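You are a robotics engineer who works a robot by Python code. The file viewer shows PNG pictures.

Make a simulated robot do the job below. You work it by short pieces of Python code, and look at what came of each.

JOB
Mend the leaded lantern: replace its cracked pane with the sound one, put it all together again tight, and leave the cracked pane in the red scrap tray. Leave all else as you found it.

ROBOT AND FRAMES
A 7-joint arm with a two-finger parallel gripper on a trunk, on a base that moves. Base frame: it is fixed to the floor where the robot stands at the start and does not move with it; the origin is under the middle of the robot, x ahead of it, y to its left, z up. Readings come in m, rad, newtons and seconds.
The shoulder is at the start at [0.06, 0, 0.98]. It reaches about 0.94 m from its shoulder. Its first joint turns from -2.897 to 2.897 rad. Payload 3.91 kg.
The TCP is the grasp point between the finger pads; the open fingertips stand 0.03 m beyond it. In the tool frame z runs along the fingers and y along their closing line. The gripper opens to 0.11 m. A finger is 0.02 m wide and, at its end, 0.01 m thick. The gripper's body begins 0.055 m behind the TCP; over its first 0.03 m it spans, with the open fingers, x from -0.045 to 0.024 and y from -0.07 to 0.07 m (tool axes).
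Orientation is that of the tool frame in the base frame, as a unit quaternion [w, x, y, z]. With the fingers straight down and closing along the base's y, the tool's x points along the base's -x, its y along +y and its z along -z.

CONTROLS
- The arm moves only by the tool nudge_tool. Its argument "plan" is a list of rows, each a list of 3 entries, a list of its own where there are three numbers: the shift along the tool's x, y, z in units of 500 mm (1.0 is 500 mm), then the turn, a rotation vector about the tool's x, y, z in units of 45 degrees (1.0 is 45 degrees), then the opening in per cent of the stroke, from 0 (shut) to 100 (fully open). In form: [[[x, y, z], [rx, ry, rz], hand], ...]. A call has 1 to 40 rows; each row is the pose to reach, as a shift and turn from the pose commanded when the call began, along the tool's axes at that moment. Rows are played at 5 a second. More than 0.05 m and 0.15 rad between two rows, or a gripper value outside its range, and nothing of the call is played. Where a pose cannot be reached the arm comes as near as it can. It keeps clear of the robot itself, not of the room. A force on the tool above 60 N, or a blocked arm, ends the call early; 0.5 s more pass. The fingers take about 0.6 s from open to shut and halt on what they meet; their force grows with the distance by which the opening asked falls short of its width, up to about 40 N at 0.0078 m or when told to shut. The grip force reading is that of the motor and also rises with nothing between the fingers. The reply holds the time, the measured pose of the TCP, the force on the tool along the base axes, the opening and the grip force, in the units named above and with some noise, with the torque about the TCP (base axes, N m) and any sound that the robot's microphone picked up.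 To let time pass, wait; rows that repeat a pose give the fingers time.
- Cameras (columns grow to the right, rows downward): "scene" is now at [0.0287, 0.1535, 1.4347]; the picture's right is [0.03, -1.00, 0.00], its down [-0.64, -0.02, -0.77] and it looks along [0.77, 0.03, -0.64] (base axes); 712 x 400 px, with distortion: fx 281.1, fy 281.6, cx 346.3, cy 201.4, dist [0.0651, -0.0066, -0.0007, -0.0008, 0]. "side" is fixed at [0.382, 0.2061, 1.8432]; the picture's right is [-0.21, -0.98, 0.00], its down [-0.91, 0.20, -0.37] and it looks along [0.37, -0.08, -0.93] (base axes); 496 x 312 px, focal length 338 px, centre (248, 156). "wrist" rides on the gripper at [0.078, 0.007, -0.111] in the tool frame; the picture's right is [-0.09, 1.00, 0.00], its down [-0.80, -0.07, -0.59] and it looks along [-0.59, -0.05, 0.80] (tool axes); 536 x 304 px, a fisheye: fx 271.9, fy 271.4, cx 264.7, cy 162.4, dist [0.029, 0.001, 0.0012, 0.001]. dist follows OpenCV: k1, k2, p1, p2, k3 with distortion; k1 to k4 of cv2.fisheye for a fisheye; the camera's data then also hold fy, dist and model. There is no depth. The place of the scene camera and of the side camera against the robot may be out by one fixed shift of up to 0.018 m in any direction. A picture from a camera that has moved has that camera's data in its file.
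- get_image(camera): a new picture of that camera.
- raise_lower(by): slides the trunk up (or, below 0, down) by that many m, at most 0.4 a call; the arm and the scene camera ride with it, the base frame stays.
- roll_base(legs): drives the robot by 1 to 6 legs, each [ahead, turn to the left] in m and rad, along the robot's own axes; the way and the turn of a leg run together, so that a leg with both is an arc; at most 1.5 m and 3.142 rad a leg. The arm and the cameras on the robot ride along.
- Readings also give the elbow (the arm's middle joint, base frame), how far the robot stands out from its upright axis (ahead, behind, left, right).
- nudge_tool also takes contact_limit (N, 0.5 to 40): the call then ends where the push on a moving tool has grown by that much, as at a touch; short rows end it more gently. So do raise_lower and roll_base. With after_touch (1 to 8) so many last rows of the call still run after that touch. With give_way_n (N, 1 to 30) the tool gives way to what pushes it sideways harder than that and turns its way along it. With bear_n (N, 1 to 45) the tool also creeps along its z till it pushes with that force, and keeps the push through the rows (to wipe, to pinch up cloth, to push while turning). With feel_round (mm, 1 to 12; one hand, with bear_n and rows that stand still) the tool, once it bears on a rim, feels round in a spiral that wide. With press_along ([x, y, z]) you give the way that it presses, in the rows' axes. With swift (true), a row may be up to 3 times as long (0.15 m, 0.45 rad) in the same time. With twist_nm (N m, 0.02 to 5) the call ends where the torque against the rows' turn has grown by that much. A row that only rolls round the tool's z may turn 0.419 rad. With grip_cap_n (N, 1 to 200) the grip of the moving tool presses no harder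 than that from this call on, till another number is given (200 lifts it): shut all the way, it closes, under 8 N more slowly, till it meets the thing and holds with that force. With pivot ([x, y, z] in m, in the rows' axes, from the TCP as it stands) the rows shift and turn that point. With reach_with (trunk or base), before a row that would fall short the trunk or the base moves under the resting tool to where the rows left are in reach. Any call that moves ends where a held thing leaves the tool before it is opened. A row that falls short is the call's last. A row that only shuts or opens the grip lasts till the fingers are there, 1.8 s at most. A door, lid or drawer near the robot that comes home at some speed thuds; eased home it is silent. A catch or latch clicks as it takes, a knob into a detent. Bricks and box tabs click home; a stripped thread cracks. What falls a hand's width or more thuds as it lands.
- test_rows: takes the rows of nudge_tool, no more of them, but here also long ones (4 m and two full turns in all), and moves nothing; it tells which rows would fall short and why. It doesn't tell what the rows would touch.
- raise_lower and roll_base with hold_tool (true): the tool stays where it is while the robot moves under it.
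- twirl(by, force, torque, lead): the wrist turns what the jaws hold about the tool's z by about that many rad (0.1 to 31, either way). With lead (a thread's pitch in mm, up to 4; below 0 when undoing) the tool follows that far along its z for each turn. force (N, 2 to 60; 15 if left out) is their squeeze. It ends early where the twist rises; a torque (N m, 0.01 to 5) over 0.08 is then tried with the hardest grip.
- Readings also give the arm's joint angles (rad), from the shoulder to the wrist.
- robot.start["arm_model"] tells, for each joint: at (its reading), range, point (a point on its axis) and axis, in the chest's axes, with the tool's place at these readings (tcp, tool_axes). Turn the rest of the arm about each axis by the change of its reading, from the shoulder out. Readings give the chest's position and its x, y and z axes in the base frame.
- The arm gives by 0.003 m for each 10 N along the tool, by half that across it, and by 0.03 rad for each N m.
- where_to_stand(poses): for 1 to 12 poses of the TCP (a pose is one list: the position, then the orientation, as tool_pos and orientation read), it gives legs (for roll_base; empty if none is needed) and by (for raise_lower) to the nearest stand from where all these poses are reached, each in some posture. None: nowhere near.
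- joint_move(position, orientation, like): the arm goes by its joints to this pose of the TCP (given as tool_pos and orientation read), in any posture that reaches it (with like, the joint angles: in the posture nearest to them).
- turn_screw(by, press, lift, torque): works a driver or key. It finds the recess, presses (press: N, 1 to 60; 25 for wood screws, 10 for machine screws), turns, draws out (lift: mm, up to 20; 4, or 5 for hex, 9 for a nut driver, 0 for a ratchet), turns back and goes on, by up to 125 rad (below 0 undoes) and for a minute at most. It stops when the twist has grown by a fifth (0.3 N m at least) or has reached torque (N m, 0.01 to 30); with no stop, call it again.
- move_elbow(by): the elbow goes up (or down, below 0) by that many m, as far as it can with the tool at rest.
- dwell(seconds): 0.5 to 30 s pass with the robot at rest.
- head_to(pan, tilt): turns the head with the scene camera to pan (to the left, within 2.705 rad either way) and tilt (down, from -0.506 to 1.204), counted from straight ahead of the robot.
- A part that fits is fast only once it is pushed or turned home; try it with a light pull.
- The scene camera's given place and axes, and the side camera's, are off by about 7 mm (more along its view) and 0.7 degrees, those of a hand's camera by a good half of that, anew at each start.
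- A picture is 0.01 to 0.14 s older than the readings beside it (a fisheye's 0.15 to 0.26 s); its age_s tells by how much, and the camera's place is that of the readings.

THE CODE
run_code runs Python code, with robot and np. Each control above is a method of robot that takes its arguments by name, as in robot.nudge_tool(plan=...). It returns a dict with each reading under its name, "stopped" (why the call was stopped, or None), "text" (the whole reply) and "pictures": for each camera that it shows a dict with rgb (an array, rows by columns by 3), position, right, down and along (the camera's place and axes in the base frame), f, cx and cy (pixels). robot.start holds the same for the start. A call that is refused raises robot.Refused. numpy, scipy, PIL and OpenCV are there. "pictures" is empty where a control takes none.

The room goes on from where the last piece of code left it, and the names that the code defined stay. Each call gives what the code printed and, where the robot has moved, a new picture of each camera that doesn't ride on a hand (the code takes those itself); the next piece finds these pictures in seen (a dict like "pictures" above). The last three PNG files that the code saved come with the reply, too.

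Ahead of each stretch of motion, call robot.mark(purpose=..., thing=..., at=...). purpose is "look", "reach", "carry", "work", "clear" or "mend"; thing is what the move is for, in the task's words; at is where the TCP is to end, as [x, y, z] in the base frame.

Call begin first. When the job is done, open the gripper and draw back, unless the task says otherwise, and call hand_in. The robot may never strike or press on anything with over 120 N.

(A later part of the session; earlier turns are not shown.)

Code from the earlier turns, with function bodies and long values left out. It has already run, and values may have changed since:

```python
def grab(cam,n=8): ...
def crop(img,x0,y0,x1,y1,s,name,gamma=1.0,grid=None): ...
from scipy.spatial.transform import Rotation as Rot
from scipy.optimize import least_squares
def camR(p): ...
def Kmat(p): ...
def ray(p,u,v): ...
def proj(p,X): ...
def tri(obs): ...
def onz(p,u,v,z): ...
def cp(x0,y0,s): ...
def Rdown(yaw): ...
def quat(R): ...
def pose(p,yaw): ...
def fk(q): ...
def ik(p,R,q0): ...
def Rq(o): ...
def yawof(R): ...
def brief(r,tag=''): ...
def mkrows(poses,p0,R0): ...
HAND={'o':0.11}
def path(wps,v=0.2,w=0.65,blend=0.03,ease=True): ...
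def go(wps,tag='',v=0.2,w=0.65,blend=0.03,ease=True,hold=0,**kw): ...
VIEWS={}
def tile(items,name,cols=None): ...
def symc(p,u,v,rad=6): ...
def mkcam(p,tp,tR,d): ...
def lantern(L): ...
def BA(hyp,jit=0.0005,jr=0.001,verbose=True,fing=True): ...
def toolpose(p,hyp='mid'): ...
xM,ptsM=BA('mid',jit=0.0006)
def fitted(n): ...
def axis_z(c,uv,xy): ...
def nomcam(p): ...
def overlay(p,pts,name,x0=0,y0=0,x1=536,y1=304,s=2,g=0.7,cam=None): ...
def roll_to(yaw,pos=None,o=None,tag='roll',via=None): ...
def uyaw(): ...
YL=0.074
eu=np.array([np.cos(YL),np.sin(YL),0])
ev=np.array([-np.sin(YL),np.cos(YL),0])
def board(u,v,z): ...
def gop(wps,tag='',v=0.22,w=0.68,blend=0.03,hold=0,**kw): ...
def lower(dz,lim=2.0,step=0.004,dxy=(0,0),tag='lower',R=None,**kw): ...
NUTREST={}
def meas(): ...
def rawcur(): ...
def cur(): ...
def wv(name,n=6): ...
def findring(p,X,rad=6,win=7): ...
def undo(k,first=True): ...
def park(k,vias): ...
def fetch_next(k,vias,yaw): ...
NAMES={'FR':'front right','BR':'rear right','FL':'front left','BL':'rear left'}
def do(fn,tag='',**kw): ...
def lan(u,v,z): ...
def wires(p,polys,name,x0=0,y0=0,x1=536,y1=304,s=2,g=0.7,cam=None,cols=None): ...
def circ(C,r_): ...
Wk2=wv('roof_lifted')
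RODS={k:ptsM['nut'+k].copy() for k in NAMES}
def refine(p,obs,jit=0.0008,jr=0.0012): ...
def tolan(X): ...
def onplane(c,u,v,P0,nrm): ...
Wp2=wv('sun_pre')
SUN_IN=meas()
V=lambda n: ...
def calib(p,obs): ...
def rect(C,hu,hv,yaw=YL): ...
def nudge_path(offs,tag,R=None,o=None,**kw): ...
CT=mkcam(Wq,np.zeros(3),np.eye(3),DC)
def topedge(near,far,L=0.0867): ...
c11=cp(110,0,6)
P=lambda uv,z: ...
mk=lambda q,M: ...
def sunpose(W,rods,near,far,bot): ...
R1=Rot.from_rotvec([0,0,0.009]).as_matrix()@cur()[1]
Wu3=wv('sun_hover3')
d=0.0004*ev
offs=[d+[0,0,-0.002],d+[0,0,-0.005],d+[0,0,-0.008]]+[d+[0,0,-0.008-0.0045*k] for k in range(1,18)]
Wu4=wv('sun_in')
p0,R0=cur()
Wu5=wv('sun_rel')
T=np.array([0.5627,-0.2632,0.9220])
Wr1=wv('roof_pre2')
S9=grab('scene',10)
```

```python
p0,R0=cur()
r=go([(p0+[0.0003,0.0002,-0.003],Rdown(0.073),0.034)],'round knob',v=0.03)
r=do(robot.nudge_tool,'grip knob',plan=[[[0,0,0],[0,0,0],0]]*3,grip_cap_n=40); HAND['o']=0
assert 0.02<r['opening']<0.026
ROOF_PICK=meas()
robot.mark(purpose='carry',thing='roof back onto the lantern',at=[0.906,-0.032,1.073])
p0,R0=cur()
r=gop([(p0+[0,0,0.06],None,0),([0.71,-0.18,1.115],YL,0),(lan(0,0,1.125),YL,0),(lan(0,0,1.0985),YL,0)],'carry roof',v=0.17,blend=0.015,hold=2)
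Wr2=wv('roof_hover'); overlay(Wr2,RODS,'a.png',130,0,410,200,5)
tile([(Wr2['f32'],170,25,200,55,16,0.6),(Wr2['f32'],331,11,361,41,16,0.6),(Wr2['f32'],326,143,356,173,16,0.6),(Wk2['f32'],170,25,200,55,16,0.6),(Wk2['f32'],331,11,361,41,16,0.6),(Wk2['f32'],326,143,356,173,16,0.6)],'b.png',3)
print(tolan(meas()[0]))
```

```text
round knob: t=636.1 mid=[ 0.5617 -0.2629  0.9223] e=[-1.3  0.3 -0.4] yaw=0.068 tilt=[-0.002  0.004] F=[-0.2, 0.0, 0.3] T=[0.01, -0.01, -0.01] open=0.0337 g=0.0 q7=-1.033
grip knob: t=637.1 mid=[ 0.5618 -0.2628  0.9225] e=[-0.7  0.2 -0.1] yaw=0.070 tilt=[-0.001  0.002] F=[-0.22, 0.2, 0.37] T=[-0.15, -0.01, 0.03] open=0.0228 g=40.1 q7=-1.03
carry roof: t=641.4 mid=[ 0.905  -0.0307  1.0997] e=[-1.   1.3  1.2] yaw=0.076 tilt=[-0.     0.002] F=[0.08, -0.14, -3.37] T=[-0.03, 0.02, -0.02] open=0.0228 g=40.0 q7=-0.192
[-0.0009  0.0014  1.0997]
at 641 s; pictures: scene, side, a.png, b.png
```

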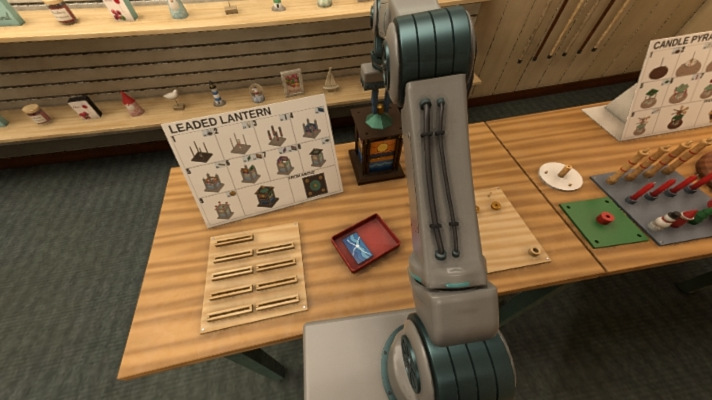

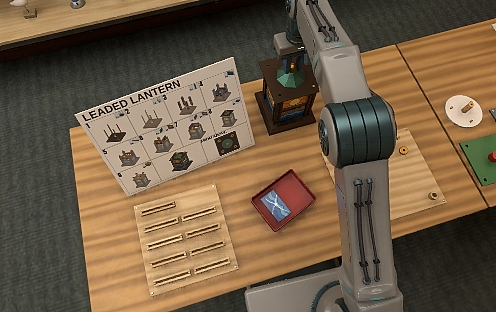

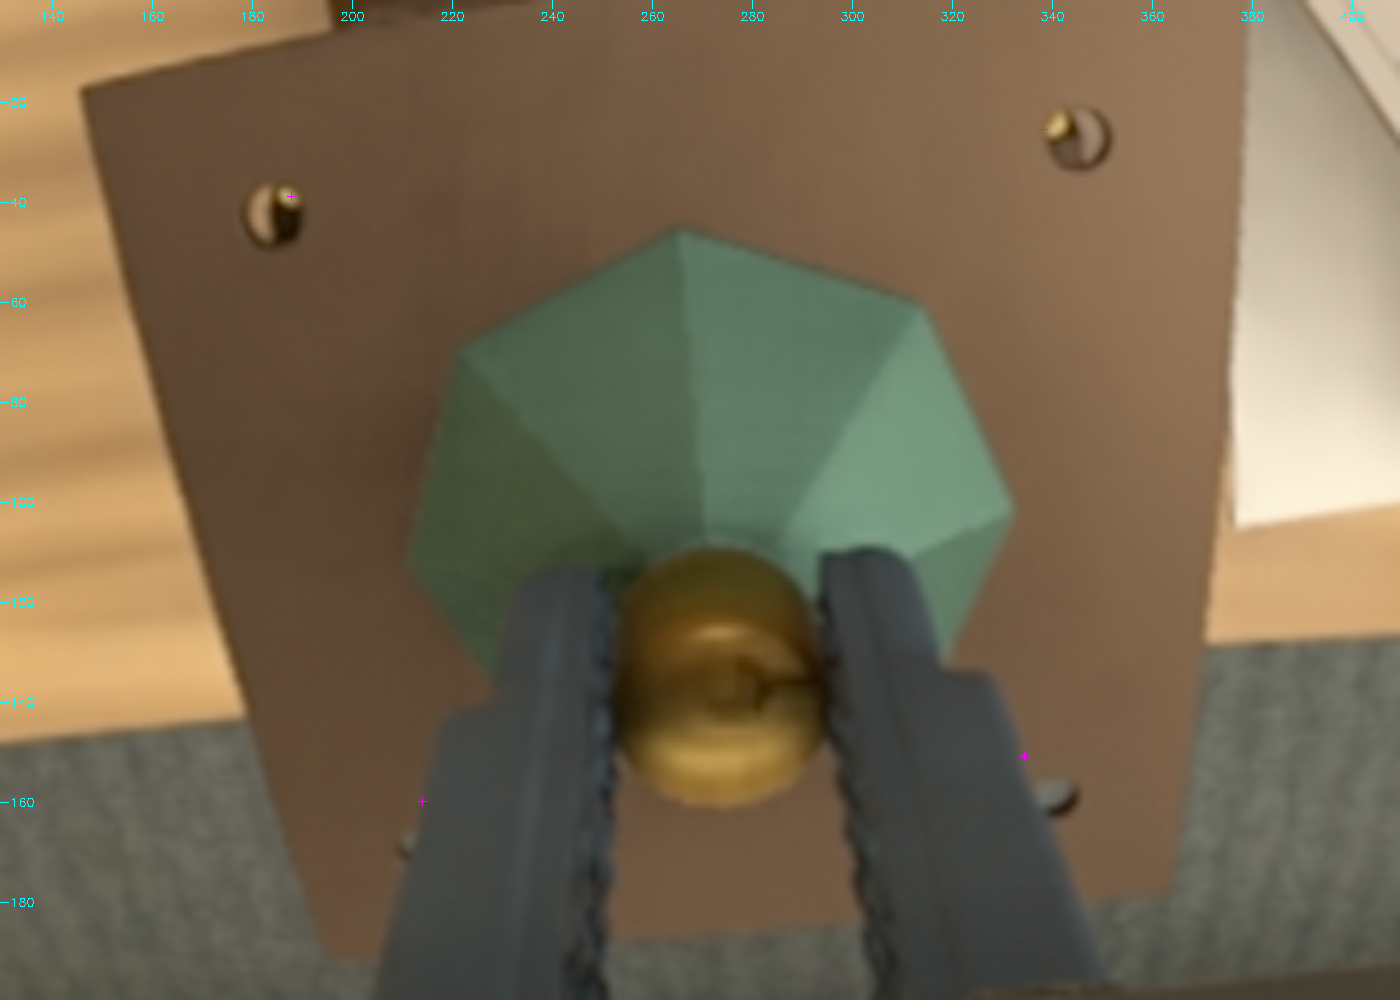

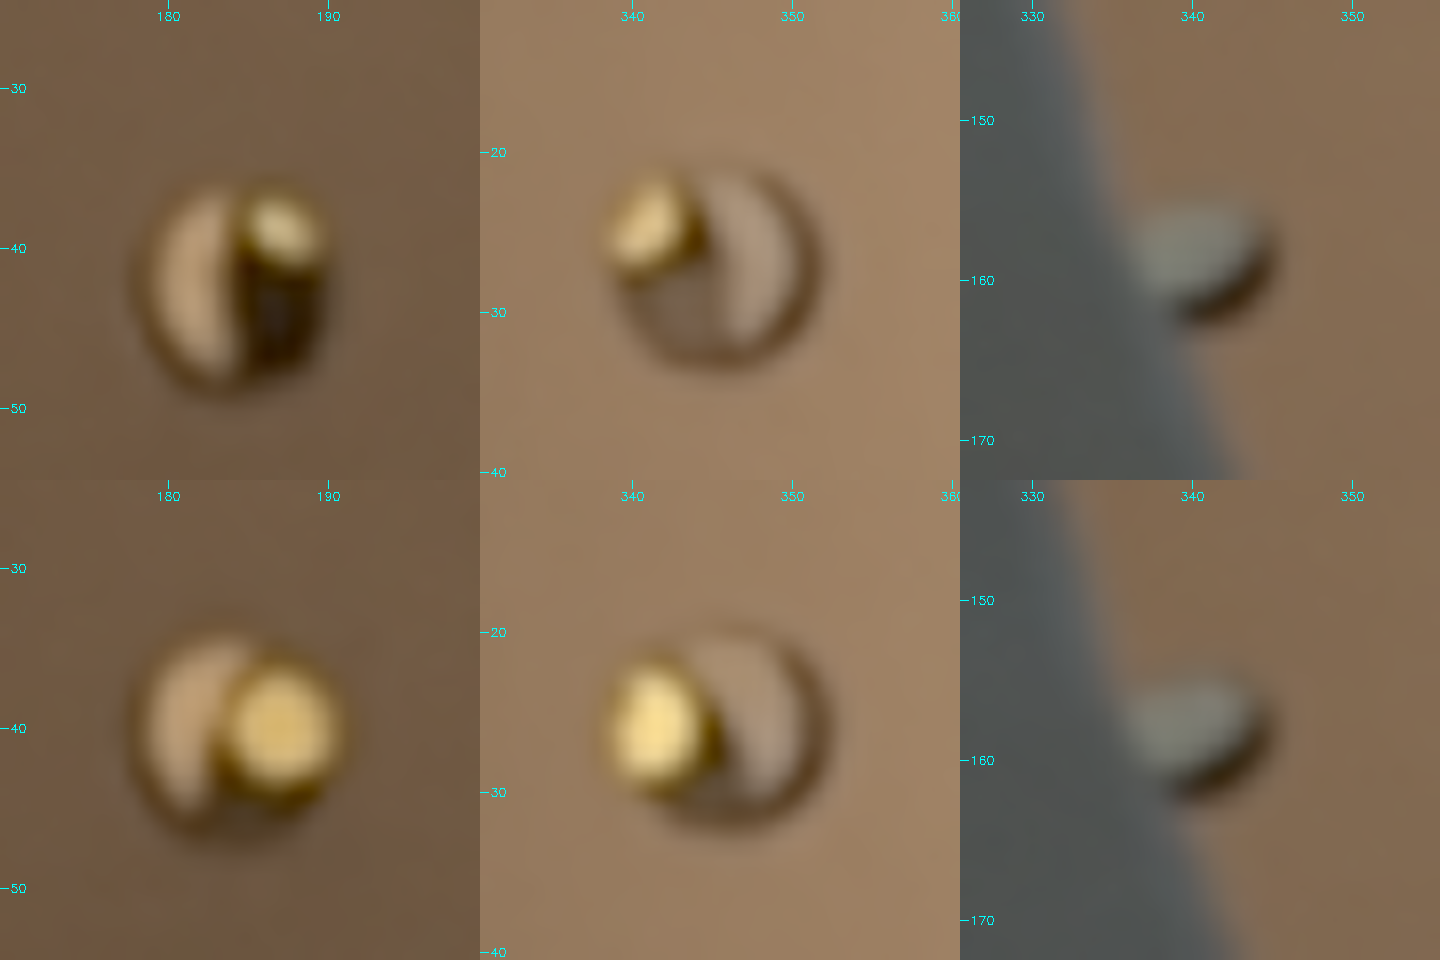

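```python
c130=cp(130,0,5)
HO={'FR':(1,-1),'FL':(1,1),'BL':(-1,1),'BR':(-1,-1)}  # tool x,y signs at yaw YL
def roofpose(obs):
    mod={'h'+k:np.array([0.0498*a,0.0498*b,0]) for k,(a,b) in HO.items()}; mod.update({'c'+k:np.array([0.0714*a,0.0714*b,0]) for k,(a,b) in HO.items()})
    mod.update({'dF':np.array([0.0418,0,0]),'dL':np.array([0,0.0418,0]),'dR':np.array([0,-0.0418,0])})
    ks=list(obs); M=np.array([mod[k] for k in ks]); O=np.array([obs[k] for k in ks])
    f=lambda q:np.r_[((proj(CT,Rot.from_rotvec(q[3:]).apply(M)+q[:3])-O)/0.4).ravel(),q[3:5]/0.006,(q[2]-0.061)/0.001]
    s=least_squares(f,[0,0,0.061,0,0,0],x_scale=1e-3); print('roof in hand',s.x*1000,(s.fun[:-3]*0.4).round(1))
    return {k:Rot.from_rotvec(s.x[3:]).apply(mod['h'+k])+s.x[:3] for k in HO}
def roofcheck(W,obs,rods):
    H=roofpose(obs); cQ,tp,tR=refine(W,rods); print('tool',tolan(tp)*1000,yawof(tR),tR[:2,2])
    E={k:(tolan(tp+tR@H[k])-tolan(RODS[k]))*1000 for k in HO}; print({k:v.round(1).tolist() for k,v in E.items()})
    m=np.mean(list(E.values()),0); yw=np.mean([np.cross(tolan(RODS[k])[:2],(E[k]-m)[:2]/1000)/(2*0.0498**2) for k in HO]); print('mean',m,'yaw',yw); return m,yw
roofcheck(Wk2,{'hFR':(183.9,40.4),'hFL':(346,26),'hBL':(340.3,158.6),'cFR':c130(77,76),'cBR':c130(322,955),'cBL':c130(1168,894),'dF':c130(683,219),'dL':c130(1017,508)},[(RODS['FR'],(187.1,39.8)),(RODS['FL'],(341.0,25.8))])
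OB2={'hFR':(183.9,42.6),'hFL':(345.5,27.1),'hBL':(340.5,158.8),'cFR':c130(79,89),'cBR':c130(326,960),'cBL':c130(1170,895),'dF':c130(683,227),'dL':c130(1016,512)}
m,yw=roofcheck(Wr2,OB2,[(RODS['FR'],(187.9,37.7)),(RODS['FL'],(340.3,24.2))])
```

```text
roof in hand [-0.0249  0.0739 59.7911  0.8297  1.025  -0.1034] [ 0.1  0.5  0.2  0.4 -0.1  0.5  0.2 -0.2  0.   0.  -0.  -0.2 -0.5 -0.3 -0.  -0.7]
refine [ 0.03 -0.66 -1.07 -0.1  -0.12 -0.01] res [ 0.2  -0.09 -0.29  0.05]
tool [  -0.8739    0.5    1095.8516] 0.07429538596893753 [-0.0003  0.0021]
{'FR': [-1.1, 0.7, 10.1], 'FL': [-1.1, 0.8, 10.2], 'BL': [-1.0, 0.8, 10.1], 'BR': [-1.0, 0.8, 10.0]}
mean [-1.0642  0.7906 10.0729] yaw 0.00029871010350348995
roof in hand [-1.1238  0.1338 60.2223  2.0491  1.1236 -6.2748] [ 0.3  0.4  0.1  0.4 -0.   0.7 -0.  -0.4  0.3  0.  -0.1 -0.2 -0.6 -0.3  0.1 -0.7]
refine [ 0.9  -0.76 -1.28 -0.12 -0.29  0.04] res [ 0.28 -0.03 -0.38  0.09]
tool [  -0.1092    0.5218 1098.3713] 0.0764071579404081 [0.0003 0.0016]
{'FR': [1.2, 0.4, 12.2], 'FL': [0.4, 0.5, 12.2], 'BL': [0.4, 1.3, 12.1], 'BR': [1.3, 1.2, 12.1]}
mean [ 0.8291  0.8452 12.1618] yaw 0.008575583698488988
at 641 s; pictures: none, as the robot has not moved
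```

```python
d=-0.0006*eu-0.0006*ev
R1=Rot.from_rotvec([0,0,-0.007]).as_matrix()@cur()[1]
r=nudge_path([d*0.6+[0,0,-0.002],d+[0,0,-0.004],d+[0,0,-0.005],d+[0,0,-0.005],d+[0,0,-0.005]],'align roof',R=R1)
Wr3=wv('roof_hover2')
tile([(Wr3['f32'],170,25,200,55,20,0.6),(Wr3['f32'],331,11,361,41,20,0.6)],'b.png')
print(tolan(meas()[0]))
```

```text
align roof: t=642.5 mid=[ 0.9058 -0.0316  1.0937] e=[ 0.8  0.6 -0.2] yaw=0.066 tilt=[-0.002  0.002] F=[-0.2, 0.68, -2.74] T=[-0.03, 0.0, -0.01] open=0.0228 g=39.6 q7=-0.185
[-0.0001  0.0004  1.0937]
at 643 s; pictures: scene, side, b.png
```

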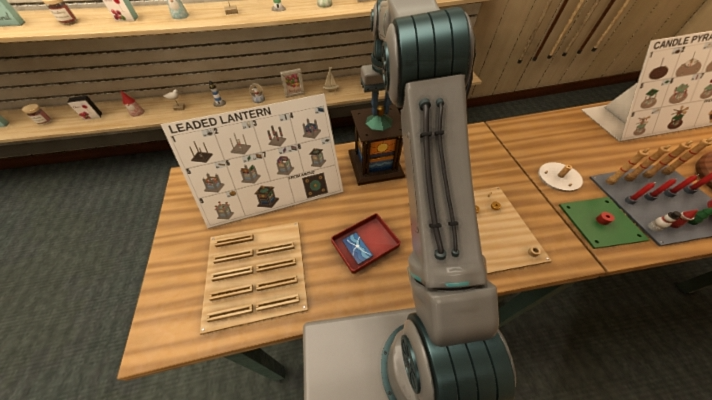

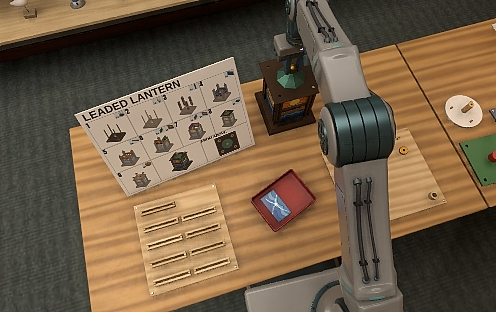

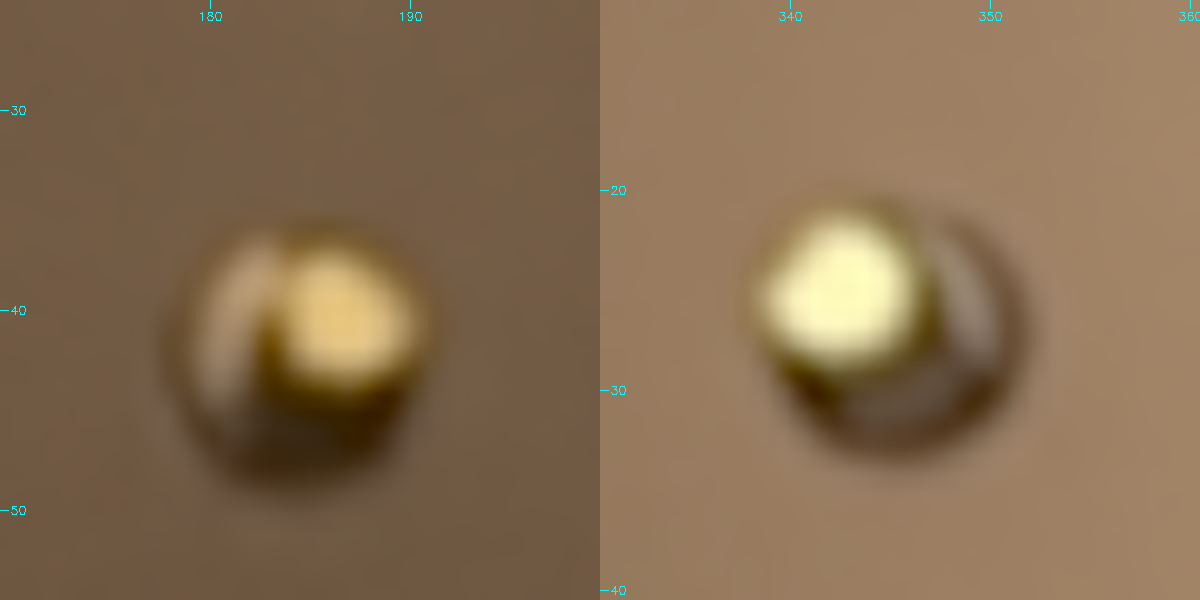

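```python
m,yw=roofcheck(Wr3,OB2,[(RODS['FR'],(186.7,40.2)),(RODS['FL'],(342.3,25.0))])
assert np.hypot(*m[:2])<1.2 and abs(yw)<0.007
d=-(m[0]*eu+m[1]*ev)/1000*0.5
offs=[d+[0,0,-0.0015],d+[0,0,-0.003]]+[d+[0,0,-0.003-0.0025*k] for k in range(1,10)]
r=nudge_path(offs,'roof on',contact_limit=6.0)
Wr4=wv('roof_on'); overlay(Wr4,RODS,'a.png',130,0,410,200,5)
print(tolan(meas()[0]))
```

```text
roof in hand [-1.1238  0.1338 60.2223  2.0491  1.1236 -6.2748] [ 0.3  0.4  0.1  0.4 -0.   0.7 -0.  -0.4  0.3  0.  -0.1 -0.2 -0.6 -0.3  0.1 -0.7]
refine [-0.08 -0.64 -0.38 -0.11 -0.03  0.04] res [ 0.04 -0.04 -0.12  0.01]
tool [  -0.2531   -0.21   1093.2803] 0.06653557416846777 [-0.0018  0.0022]
{'FR': [0.5, 0.2, 7.2], 'FL': [0.6, 0.2, 7.2], 'BL': [0.7, 0.1, 6.9], 'BR': [0.5, 0.0, 6.9]}
mean [0.5655 0.1467 7.0688] yaw -0.0012884492059597004
roof on: t=645.4 mid=[ 0.9062 -0.032   1.073 ] e=[1.4 0.3 0. ] yaw=0.067 tilt=[-0.001  0.   ] F=[-0.3, 0.2, -1.3] T=[0.07, -0.05, -0.03] open=0.0228 g=40.4 q7=-0.188
    STOP: stopped in row 11: the force on the tool changed by as much as was asked; the commanded pose now lies on the row's line, as far along as the tool got
[ 0.0002 -0.      1.073 ]
at 645 s; pictures: scene, side, a.png
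```

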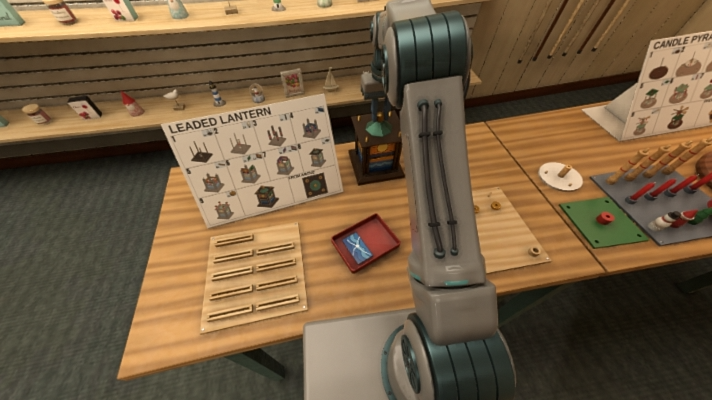

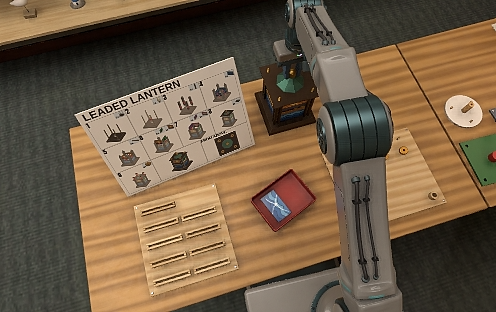

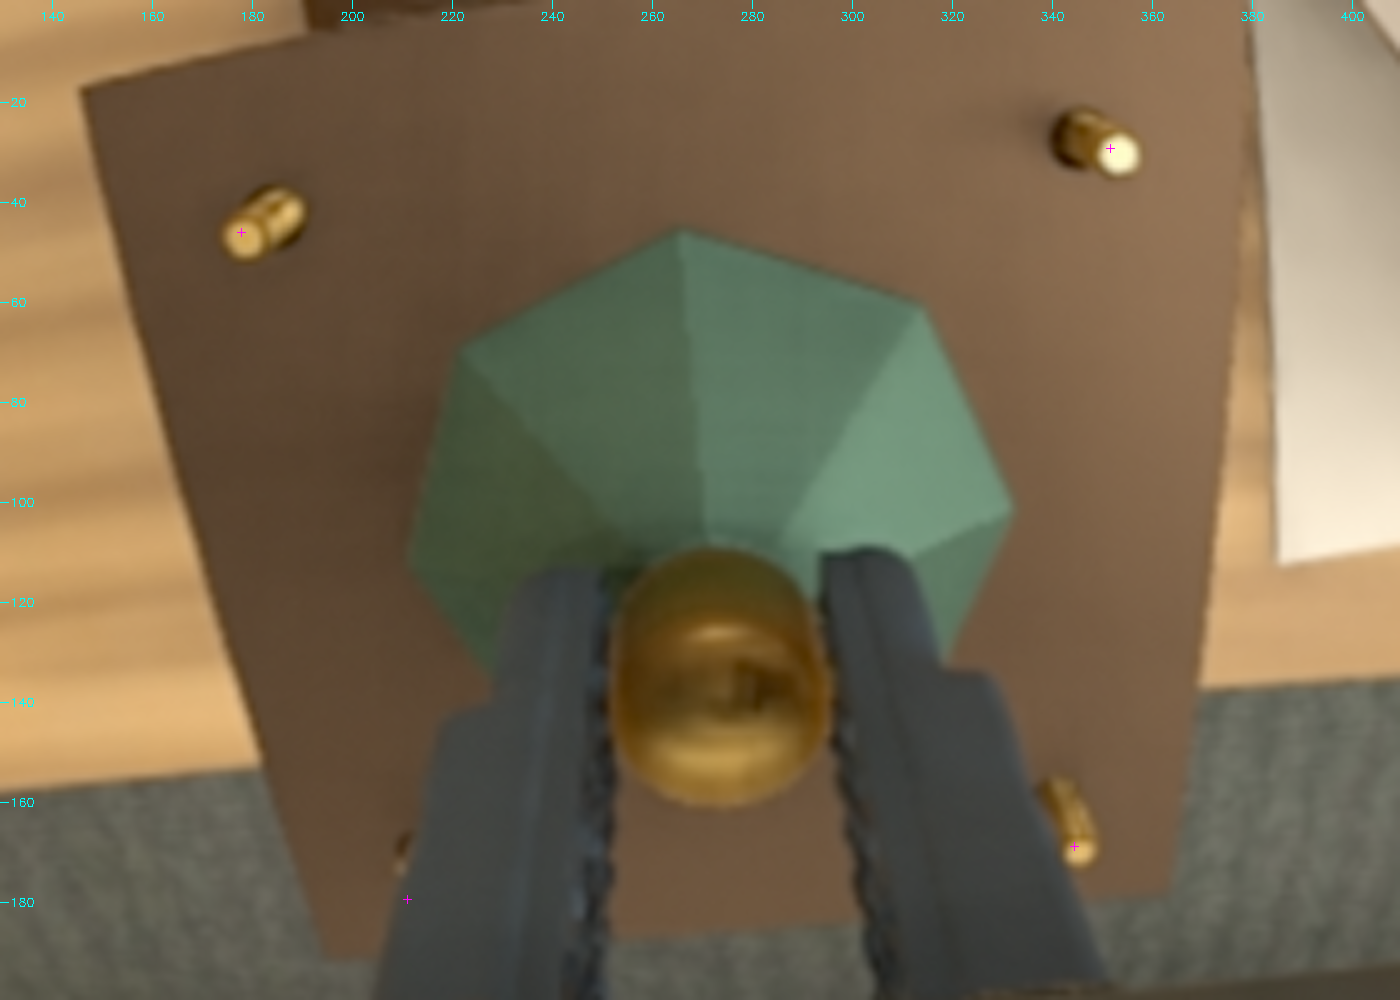

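```python
p0,R0=cur()
robot.mark(purpose='clear',thing='roof on the lantern',at=[float(p0[0]),float(p0[1]),1.11])
r=do(robot.nudge_tool,'open',plan=[[[0,0,0.0005/0.5],[0,0,0],0.042/0.11*100]]*2); HAND['o']=0.042
Wr5=wv('roof_rel')
def over_nut(k,vias,yaw=0.9):
    T=NUTREST[k][0].copy(); T[2]=0.8905
    robot.mark(purpose='reach',thing=NAMES[k]+' thumb nut on the parts board',at=[*map(float,T)])
    r=gop(vias+[(T+[0,0,0.06],yaw,0.04),(T+[0,0,0.016],yaw,0.04)],'to nut '+k,v=0.19,blend=0.015,hold=2)
    W=wv('pick'+k); uv,X=findring(W,np.array([T[0],T[1],0.871]),win=9); print(uv,X,(X-T)[:2]*1000)
    wires(W,[circ(X,0.003),circ(X,0.0125)],'a.png',210,60,340,180,7,0.8); return X
X=over_nut('FR',[(p0+[0,0,0.045],0.1,None),([0.78,-0.12,1.10],0.5,None)])
crop(Wr5['f32'],130,0,410,200,5,'b.png',0.7,10)
```

```text
open: t=646.2 mid=[ 0.9065 -0.0322  1.0713] e=[ 1.2  0.  -1.2] yaw=0.067 tilt=[-0.     0.001] F=[-0.1, -0.4, -0.7] T=[0.02, 0.0, 0.0] open=0.0419 g=0.0 q7=-0.188
to nut FR: t=649.6 mid=[ 0.6583 -0.1557  0.9066] e=[-0.7 -0.4  0.1] yaw=0.901 tilt=[-0.001  0.002] F=[0.1, 0.08, -0.28] T=[-0.01, 0.0, 0.01] open=0.0403 g=0.1 q7=-1.271
(np.float64(271.65482923029333), np.float64(120.05518448204053)) [ 0.658  -0.1563  0.871 ] [-0.9492 -0.9885]
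at 650 s; pictures: scene, side, a.png, b.png
```

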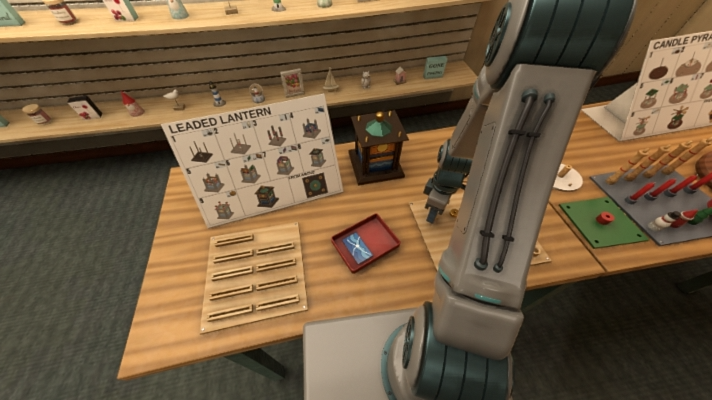

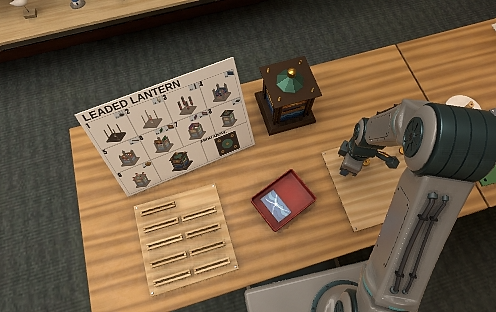

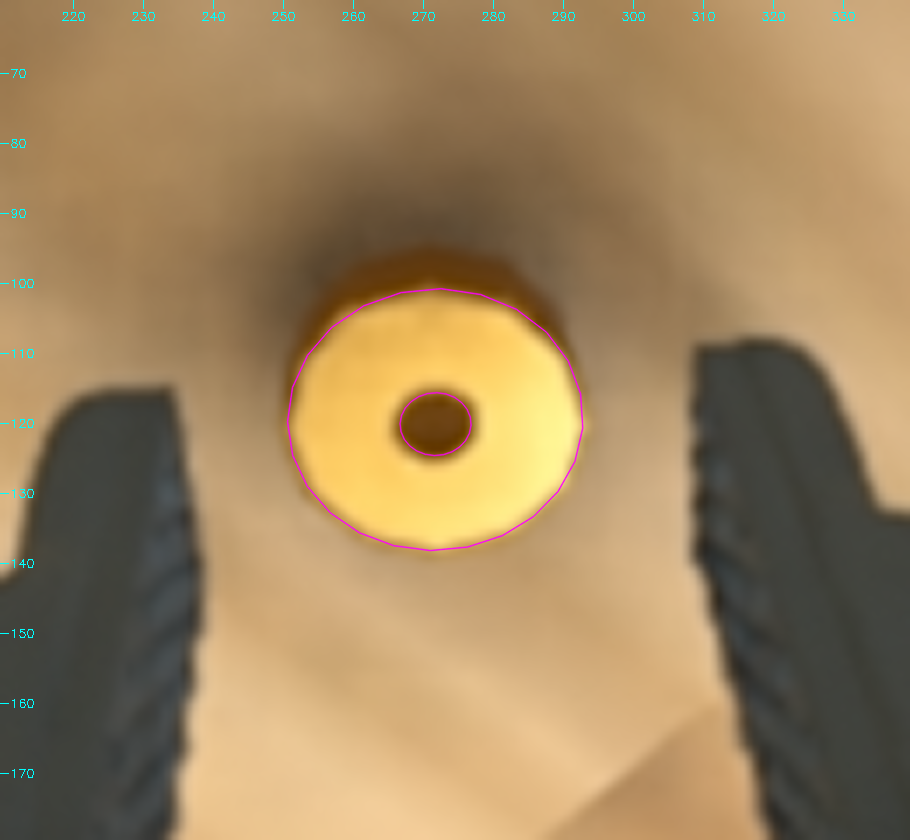

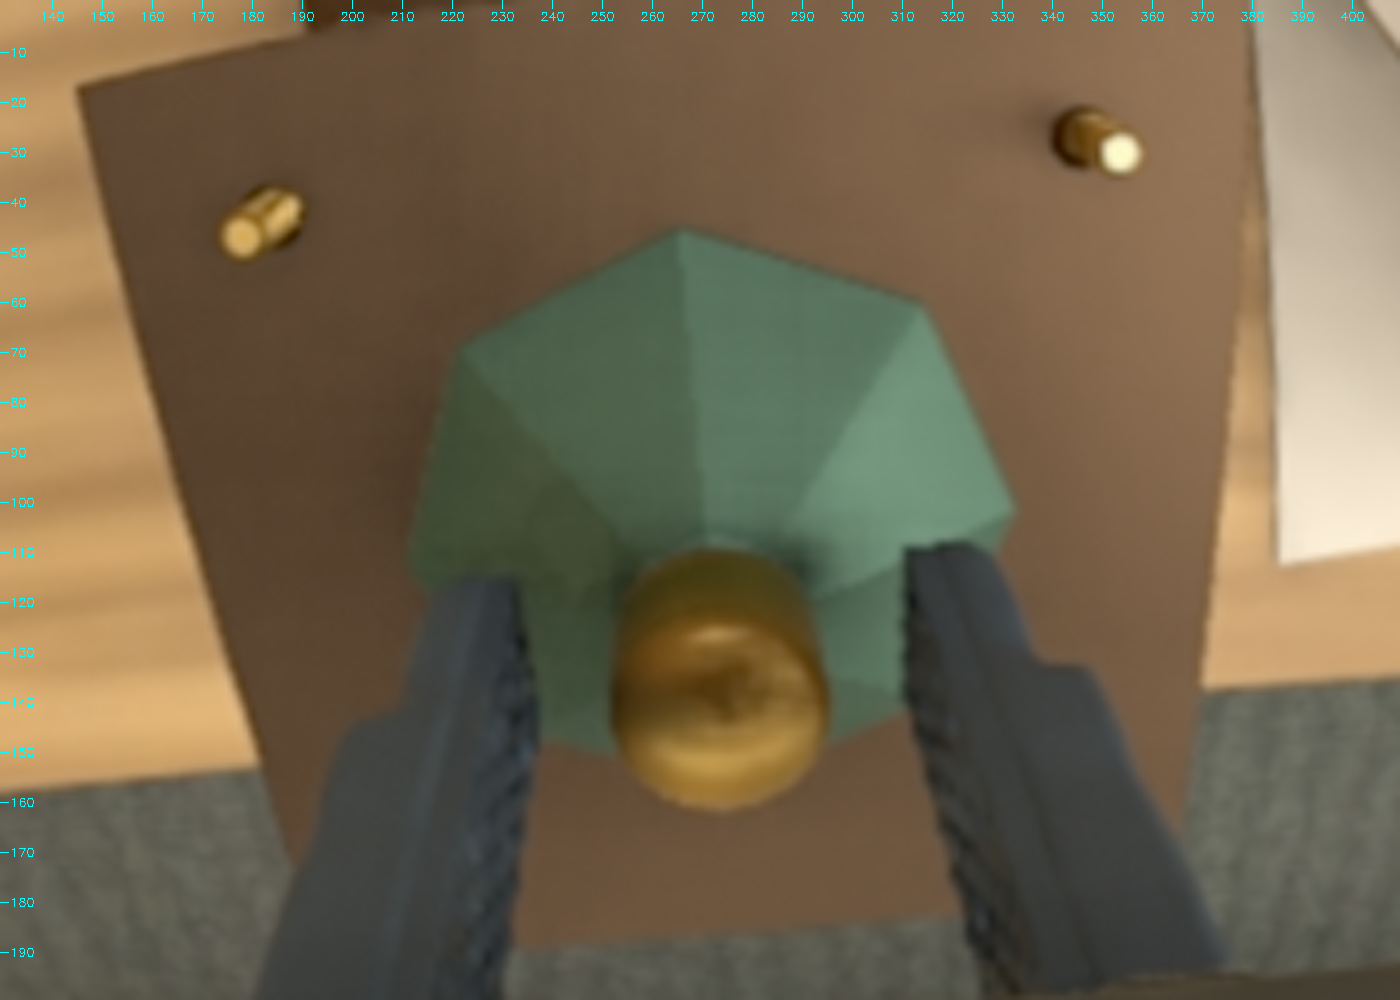

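```python
def pick_nut(k,X,dyaw=0.0):
    tp,tR=toolpose(VIEWS['pick'+k]); d=np.array([X[0]-tp[0],X[1]-tp[1],0.8905-tp[2]]); d[:2]*=0.8
    p0,R0=cur(); y=uyaw()+dyaw
    r=gop([(p0+d*[1,1,0.4],y,0.036),(p0+d,y,0.032)],'round nut',v=0.04)
    r=do(robot.nudge_tool,'grip nut',plan=[[[0,0,0],[0,0,0],0]]*3,grip_cap_n=25); HAND['o']=0
    assert 0.02<r['opening']<0.027
    W=wv('held'+k); tp,tR=toolpose(W); uv,Xn=findring(W,np.array([tp[0],tp[1],0.871]),win=5)
    n=tR.T@(Xn-tp); print('nut in hand',uv,n*1000); return n
NIH={}
def to_rod(k,vias,yaw,gap=0.007):
    n=NIH[k]; R=Rdown(yaw); T=RODS[k]-R@(n+[0,0,0.014]); T[2]+=gap
    robot.mark(purpose='carry',thing=NAMES[k]+' thumb nut onto its rod',at=[float(T[0]),float(T[1]),1.05])
    p0,_=cur()
    r=gop([(p0+[0,0,0.05],uyaw()+0.15,0)]+vias+[(T+[0,0,0.026],yaw,0),(T,yaw,0)],'to rod '+k,v=0.19,blend=0.012,hold=2)
    W=wv('rod'+k); overlay(W,ptsM,'a.png',0,0,536,215,3); return W
NIH['FR']=pick_nut('FR',X,0.26)
W=to_rod('FR',[([0.77,-0.13,1.085],2.0,0)],2.6)
```

```text
round nut: t=651.4 mid=[ 0.6579 -0.1554  0.8903] e=[-0.6  0.6 -0.1] yaw=1.157 tilt=[0.002 0.   ] F=[0.3, 0.4, -0.9] T=[0.04, -0.02, 0.0] open=0.0321 g=0.0 q7=-1.435
grip nut: t=652.6 mid=[ 0.658  -0.1554  0.8901] e=[-0.3  0.3 -0.3] yaw=1.157 tilt=[0.002 0.001] F=[-0.11, 0.2, 0.06] T=[0.01, 0.05, 0.0] open=0.0237 g=22.9 q7=-1.435
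nut in hand (np.float64(273.23505926864647), np.float64(135.92086059122627)) [-0.5485  0.1919 19.0879]
to rod FR: t=655.9 mid=[ 0.8618 -0.0833  1.0673] e=[1.  2.2 1.2] yaw=2.600 tilt=[-0.003 -0.003] F=[0.42, -0.34, -0.63] T=[0.03, 0.0, 0.01] open=0.0237 g=23.2 q7=-2.512
at 656 s; pictures: scene, side, a.png
```

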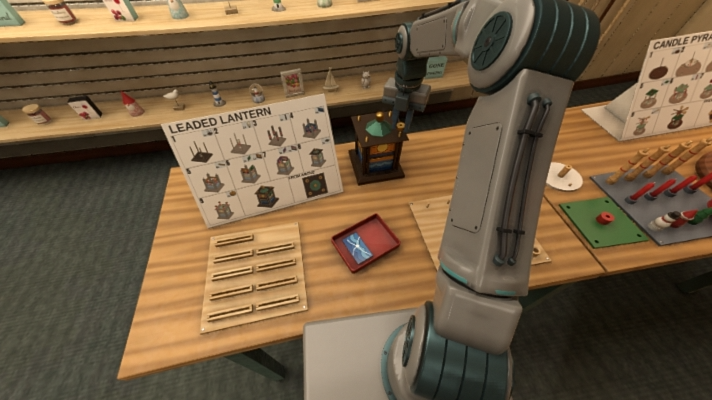

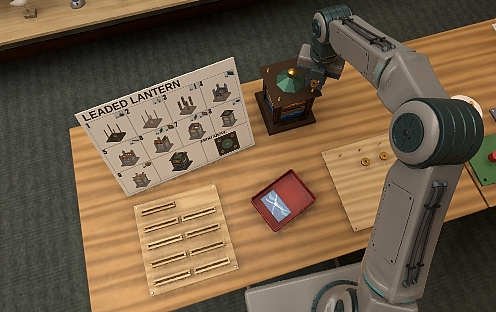

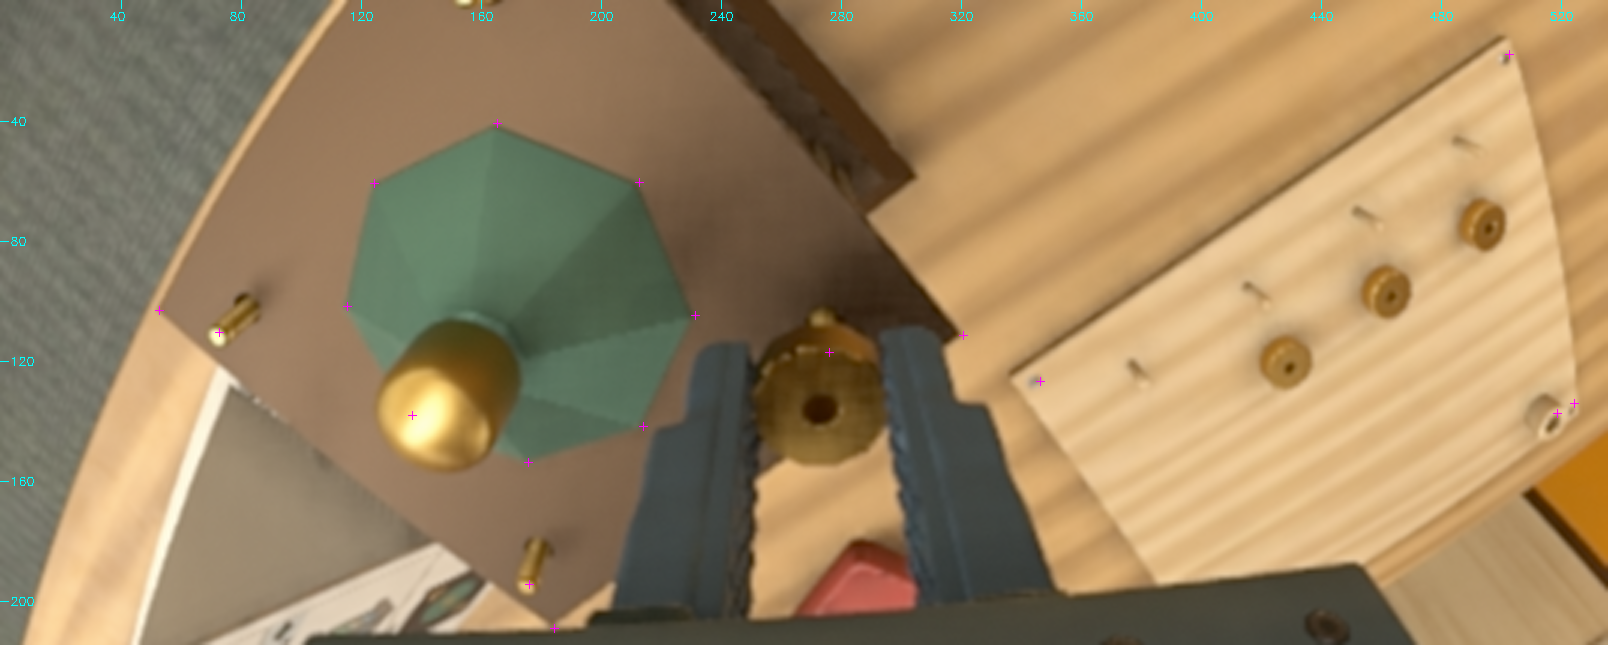

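```python
def zoomrods(W,keys,extra=(),name='b.png'):
    c=nomcam(W); it=[]
    for X in [RODS[k] for k in keys]+list(extra):
        u,v=proj(c,X)[0]; x0=int(np.clip(round(u)-14,0,508)); y0=int(np.clip(round(v)-14,0,276)); it.append((W['f32'],x0,y0,x0+28,y0+28,14,0.7)); print('predicted',round(u,1),round(v,1),'origin',x0,y0)
    tile(it,name)
zoomrods(W,['BL','FL'],[RODS['FR']-[0,0,0.014]])
```

```text
predicted 72.7 110.3 origin 59 96
predicted 175.7 194.0 origin 162 180
predicted 274.9 107.2 origin 261 93
at 656 s; pictures: b.png
```

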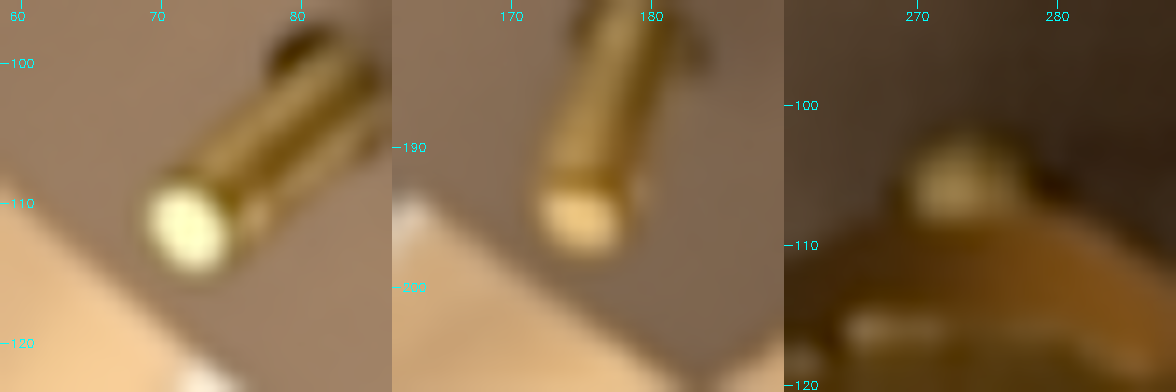

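```python
TIP={k:RODS[k]+[0,0,0.0007] for k in RODS}
def nut_off(k,W,obs):
    cQ,tp,tR=refine(W,obs); b=tp+tR@(NIH[k]+[0,0,0.014]); e=b-TIP[k]; print('nut bottom - rod tip',e*1000,'tilt',tR[:2,2],'true-cmd',(tp-cur()[0])*1000); return e
def seat_nut(k,e,gain=0.8,lim=3.0):
    d=-np.array([e[0],e[1],0])*gain; R1=Rdown(uyaw()); tot=e[2]+0.0135
    offs=[d*0.6+[0,0,-0.001],d+[0,0,-0.002],d+[0,0,-0.004]]; n=int(np.ceil((tot-0.004)/0.0025))
    offs+=[d+[0,0,-0.004-(tot-0.004)*i/n] for i in range(1,n+1)]
    r=nudge_path(offs,'nut on '+k,contact_limit=lim)
    mp,mR=meas(); print('nut bottom over roof',(mp[2]-NIH[k][2]-0.014-1.012)*1000); return r
e=nut_off('FR',W,[(TIP['BL'],(72.1,111.7)),(TIP['FL'],(175.0,195.3)),(RODS['FR']-[0,0,0.014],(273.7,107.2))])
r=seat_nut('FR',e)
W=wv('onFR'); overlay(W,ptsM,'a.png',130,20,400,200,5)
```

```text
refine [-0.01 -0.76  0.24 -0.38  0.08 -0.98] res [-0.25 -0.26  0.   -0.35  0.24  0.5 ]
nut bottom - rod tip [0.8661 1.2986 7.7839] tilt [-0.0027 -0.0033] true-cmd [0.6174 0.6479 1.0491]
nut on FR: t=657.9 mid=[ 0.8604 -0.0853  1.057 ] e=[-0.1  0.5  0. ] yaw=2.601 tilt=[-0.004 -0.002] F=[-0.6, 0.9, -1.3] T=[0.02, 0.04, 0.0] open=0.0237 g=23.2 q7=-2.508
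    STOP: stopped in row 7: the force on the tool changed by as much as was asked; the commanded pose now lies on the row's line, as far along as the tool got
nut bottom over roof 11.958503909630602
at 658 s; pictures: scene, side, a.png
```

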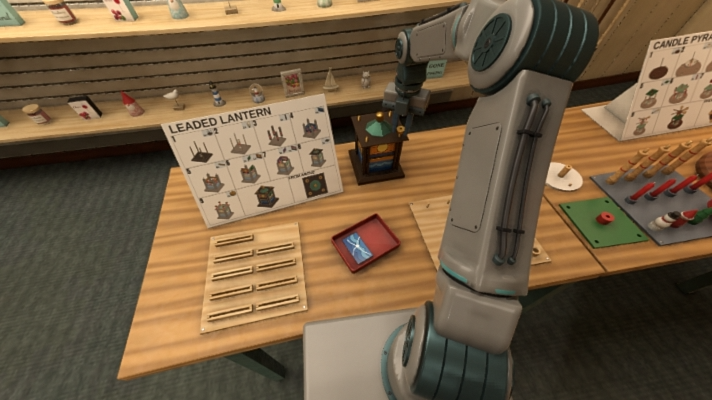

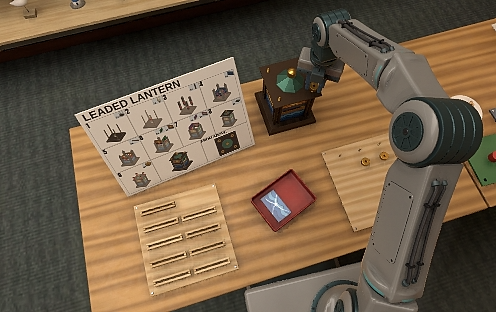

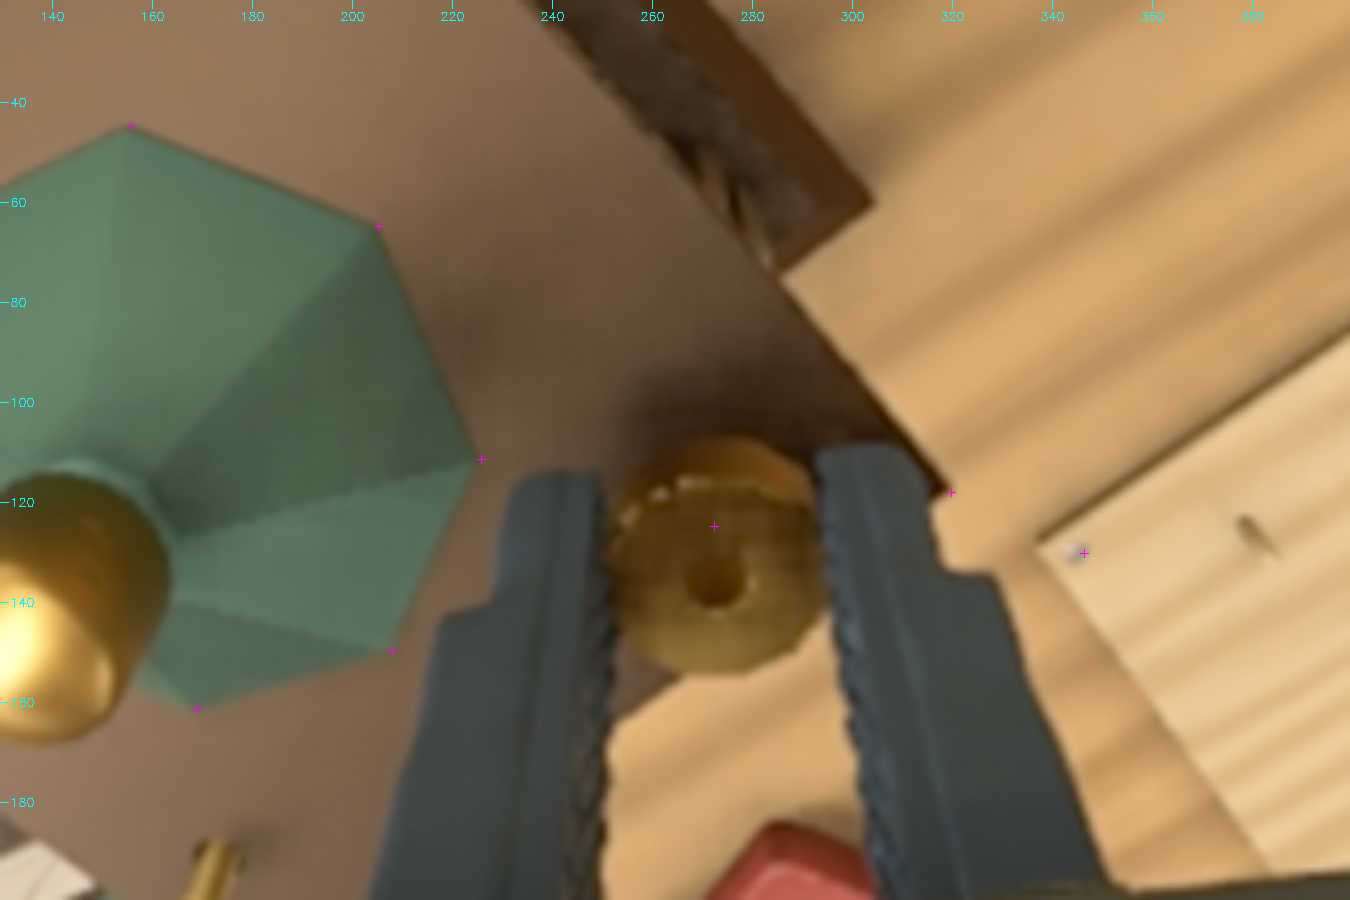

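```python
r=do(robot.nudge_tool,'feel FR',plan=[[[0,0,0],[0,0,0],0]]*10,bear_n=7,feel_round=1.5)
print(r['text'])
mp,mR=meas(); print('nut bottom over roof',(mp[2]-NIH['FR'][2]-0.014-1.012)*1000)
W=wv('onFR2'); overlay(W,ptsM,'a.png',130,20,400,200,5)
```

```text
feel FR: t=675.8 mid=[ 0.8602 -0.0846  1.0481] e=[0. 0. 0.] yaw=2.626 tilt=[ 0.001 -0.001] F=[-2.29, 1.13, 6.11] T=[0.02, 0.11, -0.08] open=0.0236 g=23.5 q7=-2.524
    extra {'the tool went since the first touch': [0.0, 0.0, -0.0001]}
clock: 675.8
tool_pos: [0.8603, -0.0844, 1.0474]
orientation: [0.0, 0.967, -0.255, 0.0]
ft_force: [-0.5, -0.1, 9.2]
mean force: [-2.29, 1.13, 6.11]
ft_torque: [0.02, 0.11, -0.08]
opening: 0.0236
gripper_force: 23.5
joint angles: [0.44, 0.744, 0.469, 1.426, -0.361, 1.058, -2.524]
elbow: [0.5398, -0.1038, 1.393]
joints allow a turn about the tool's z of: [6.283, -0.873]
the tool went since the first touch: [0.0, 0.0, -0.0001]
trunk travel left (down, up): [-0.581, 0.029]
robot x, y, heading: [0.2174, -0.0015, 0.001]
stands out: [0.734, 0.25, 0.258, 0.258]
chest position: [0.2144, 0.0007, 1.1357]
chest axes: [[1.0, 0.0015, 0.0007], [-0.0015, 1.0, -0.0002], [-0.0007, 0.0002, 1.0]]
head pan, tilt: [-0.122, 0.918]
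nut bottom over roof 2.982791640326665
at 676 s; pictures: scene, side, a.png
```

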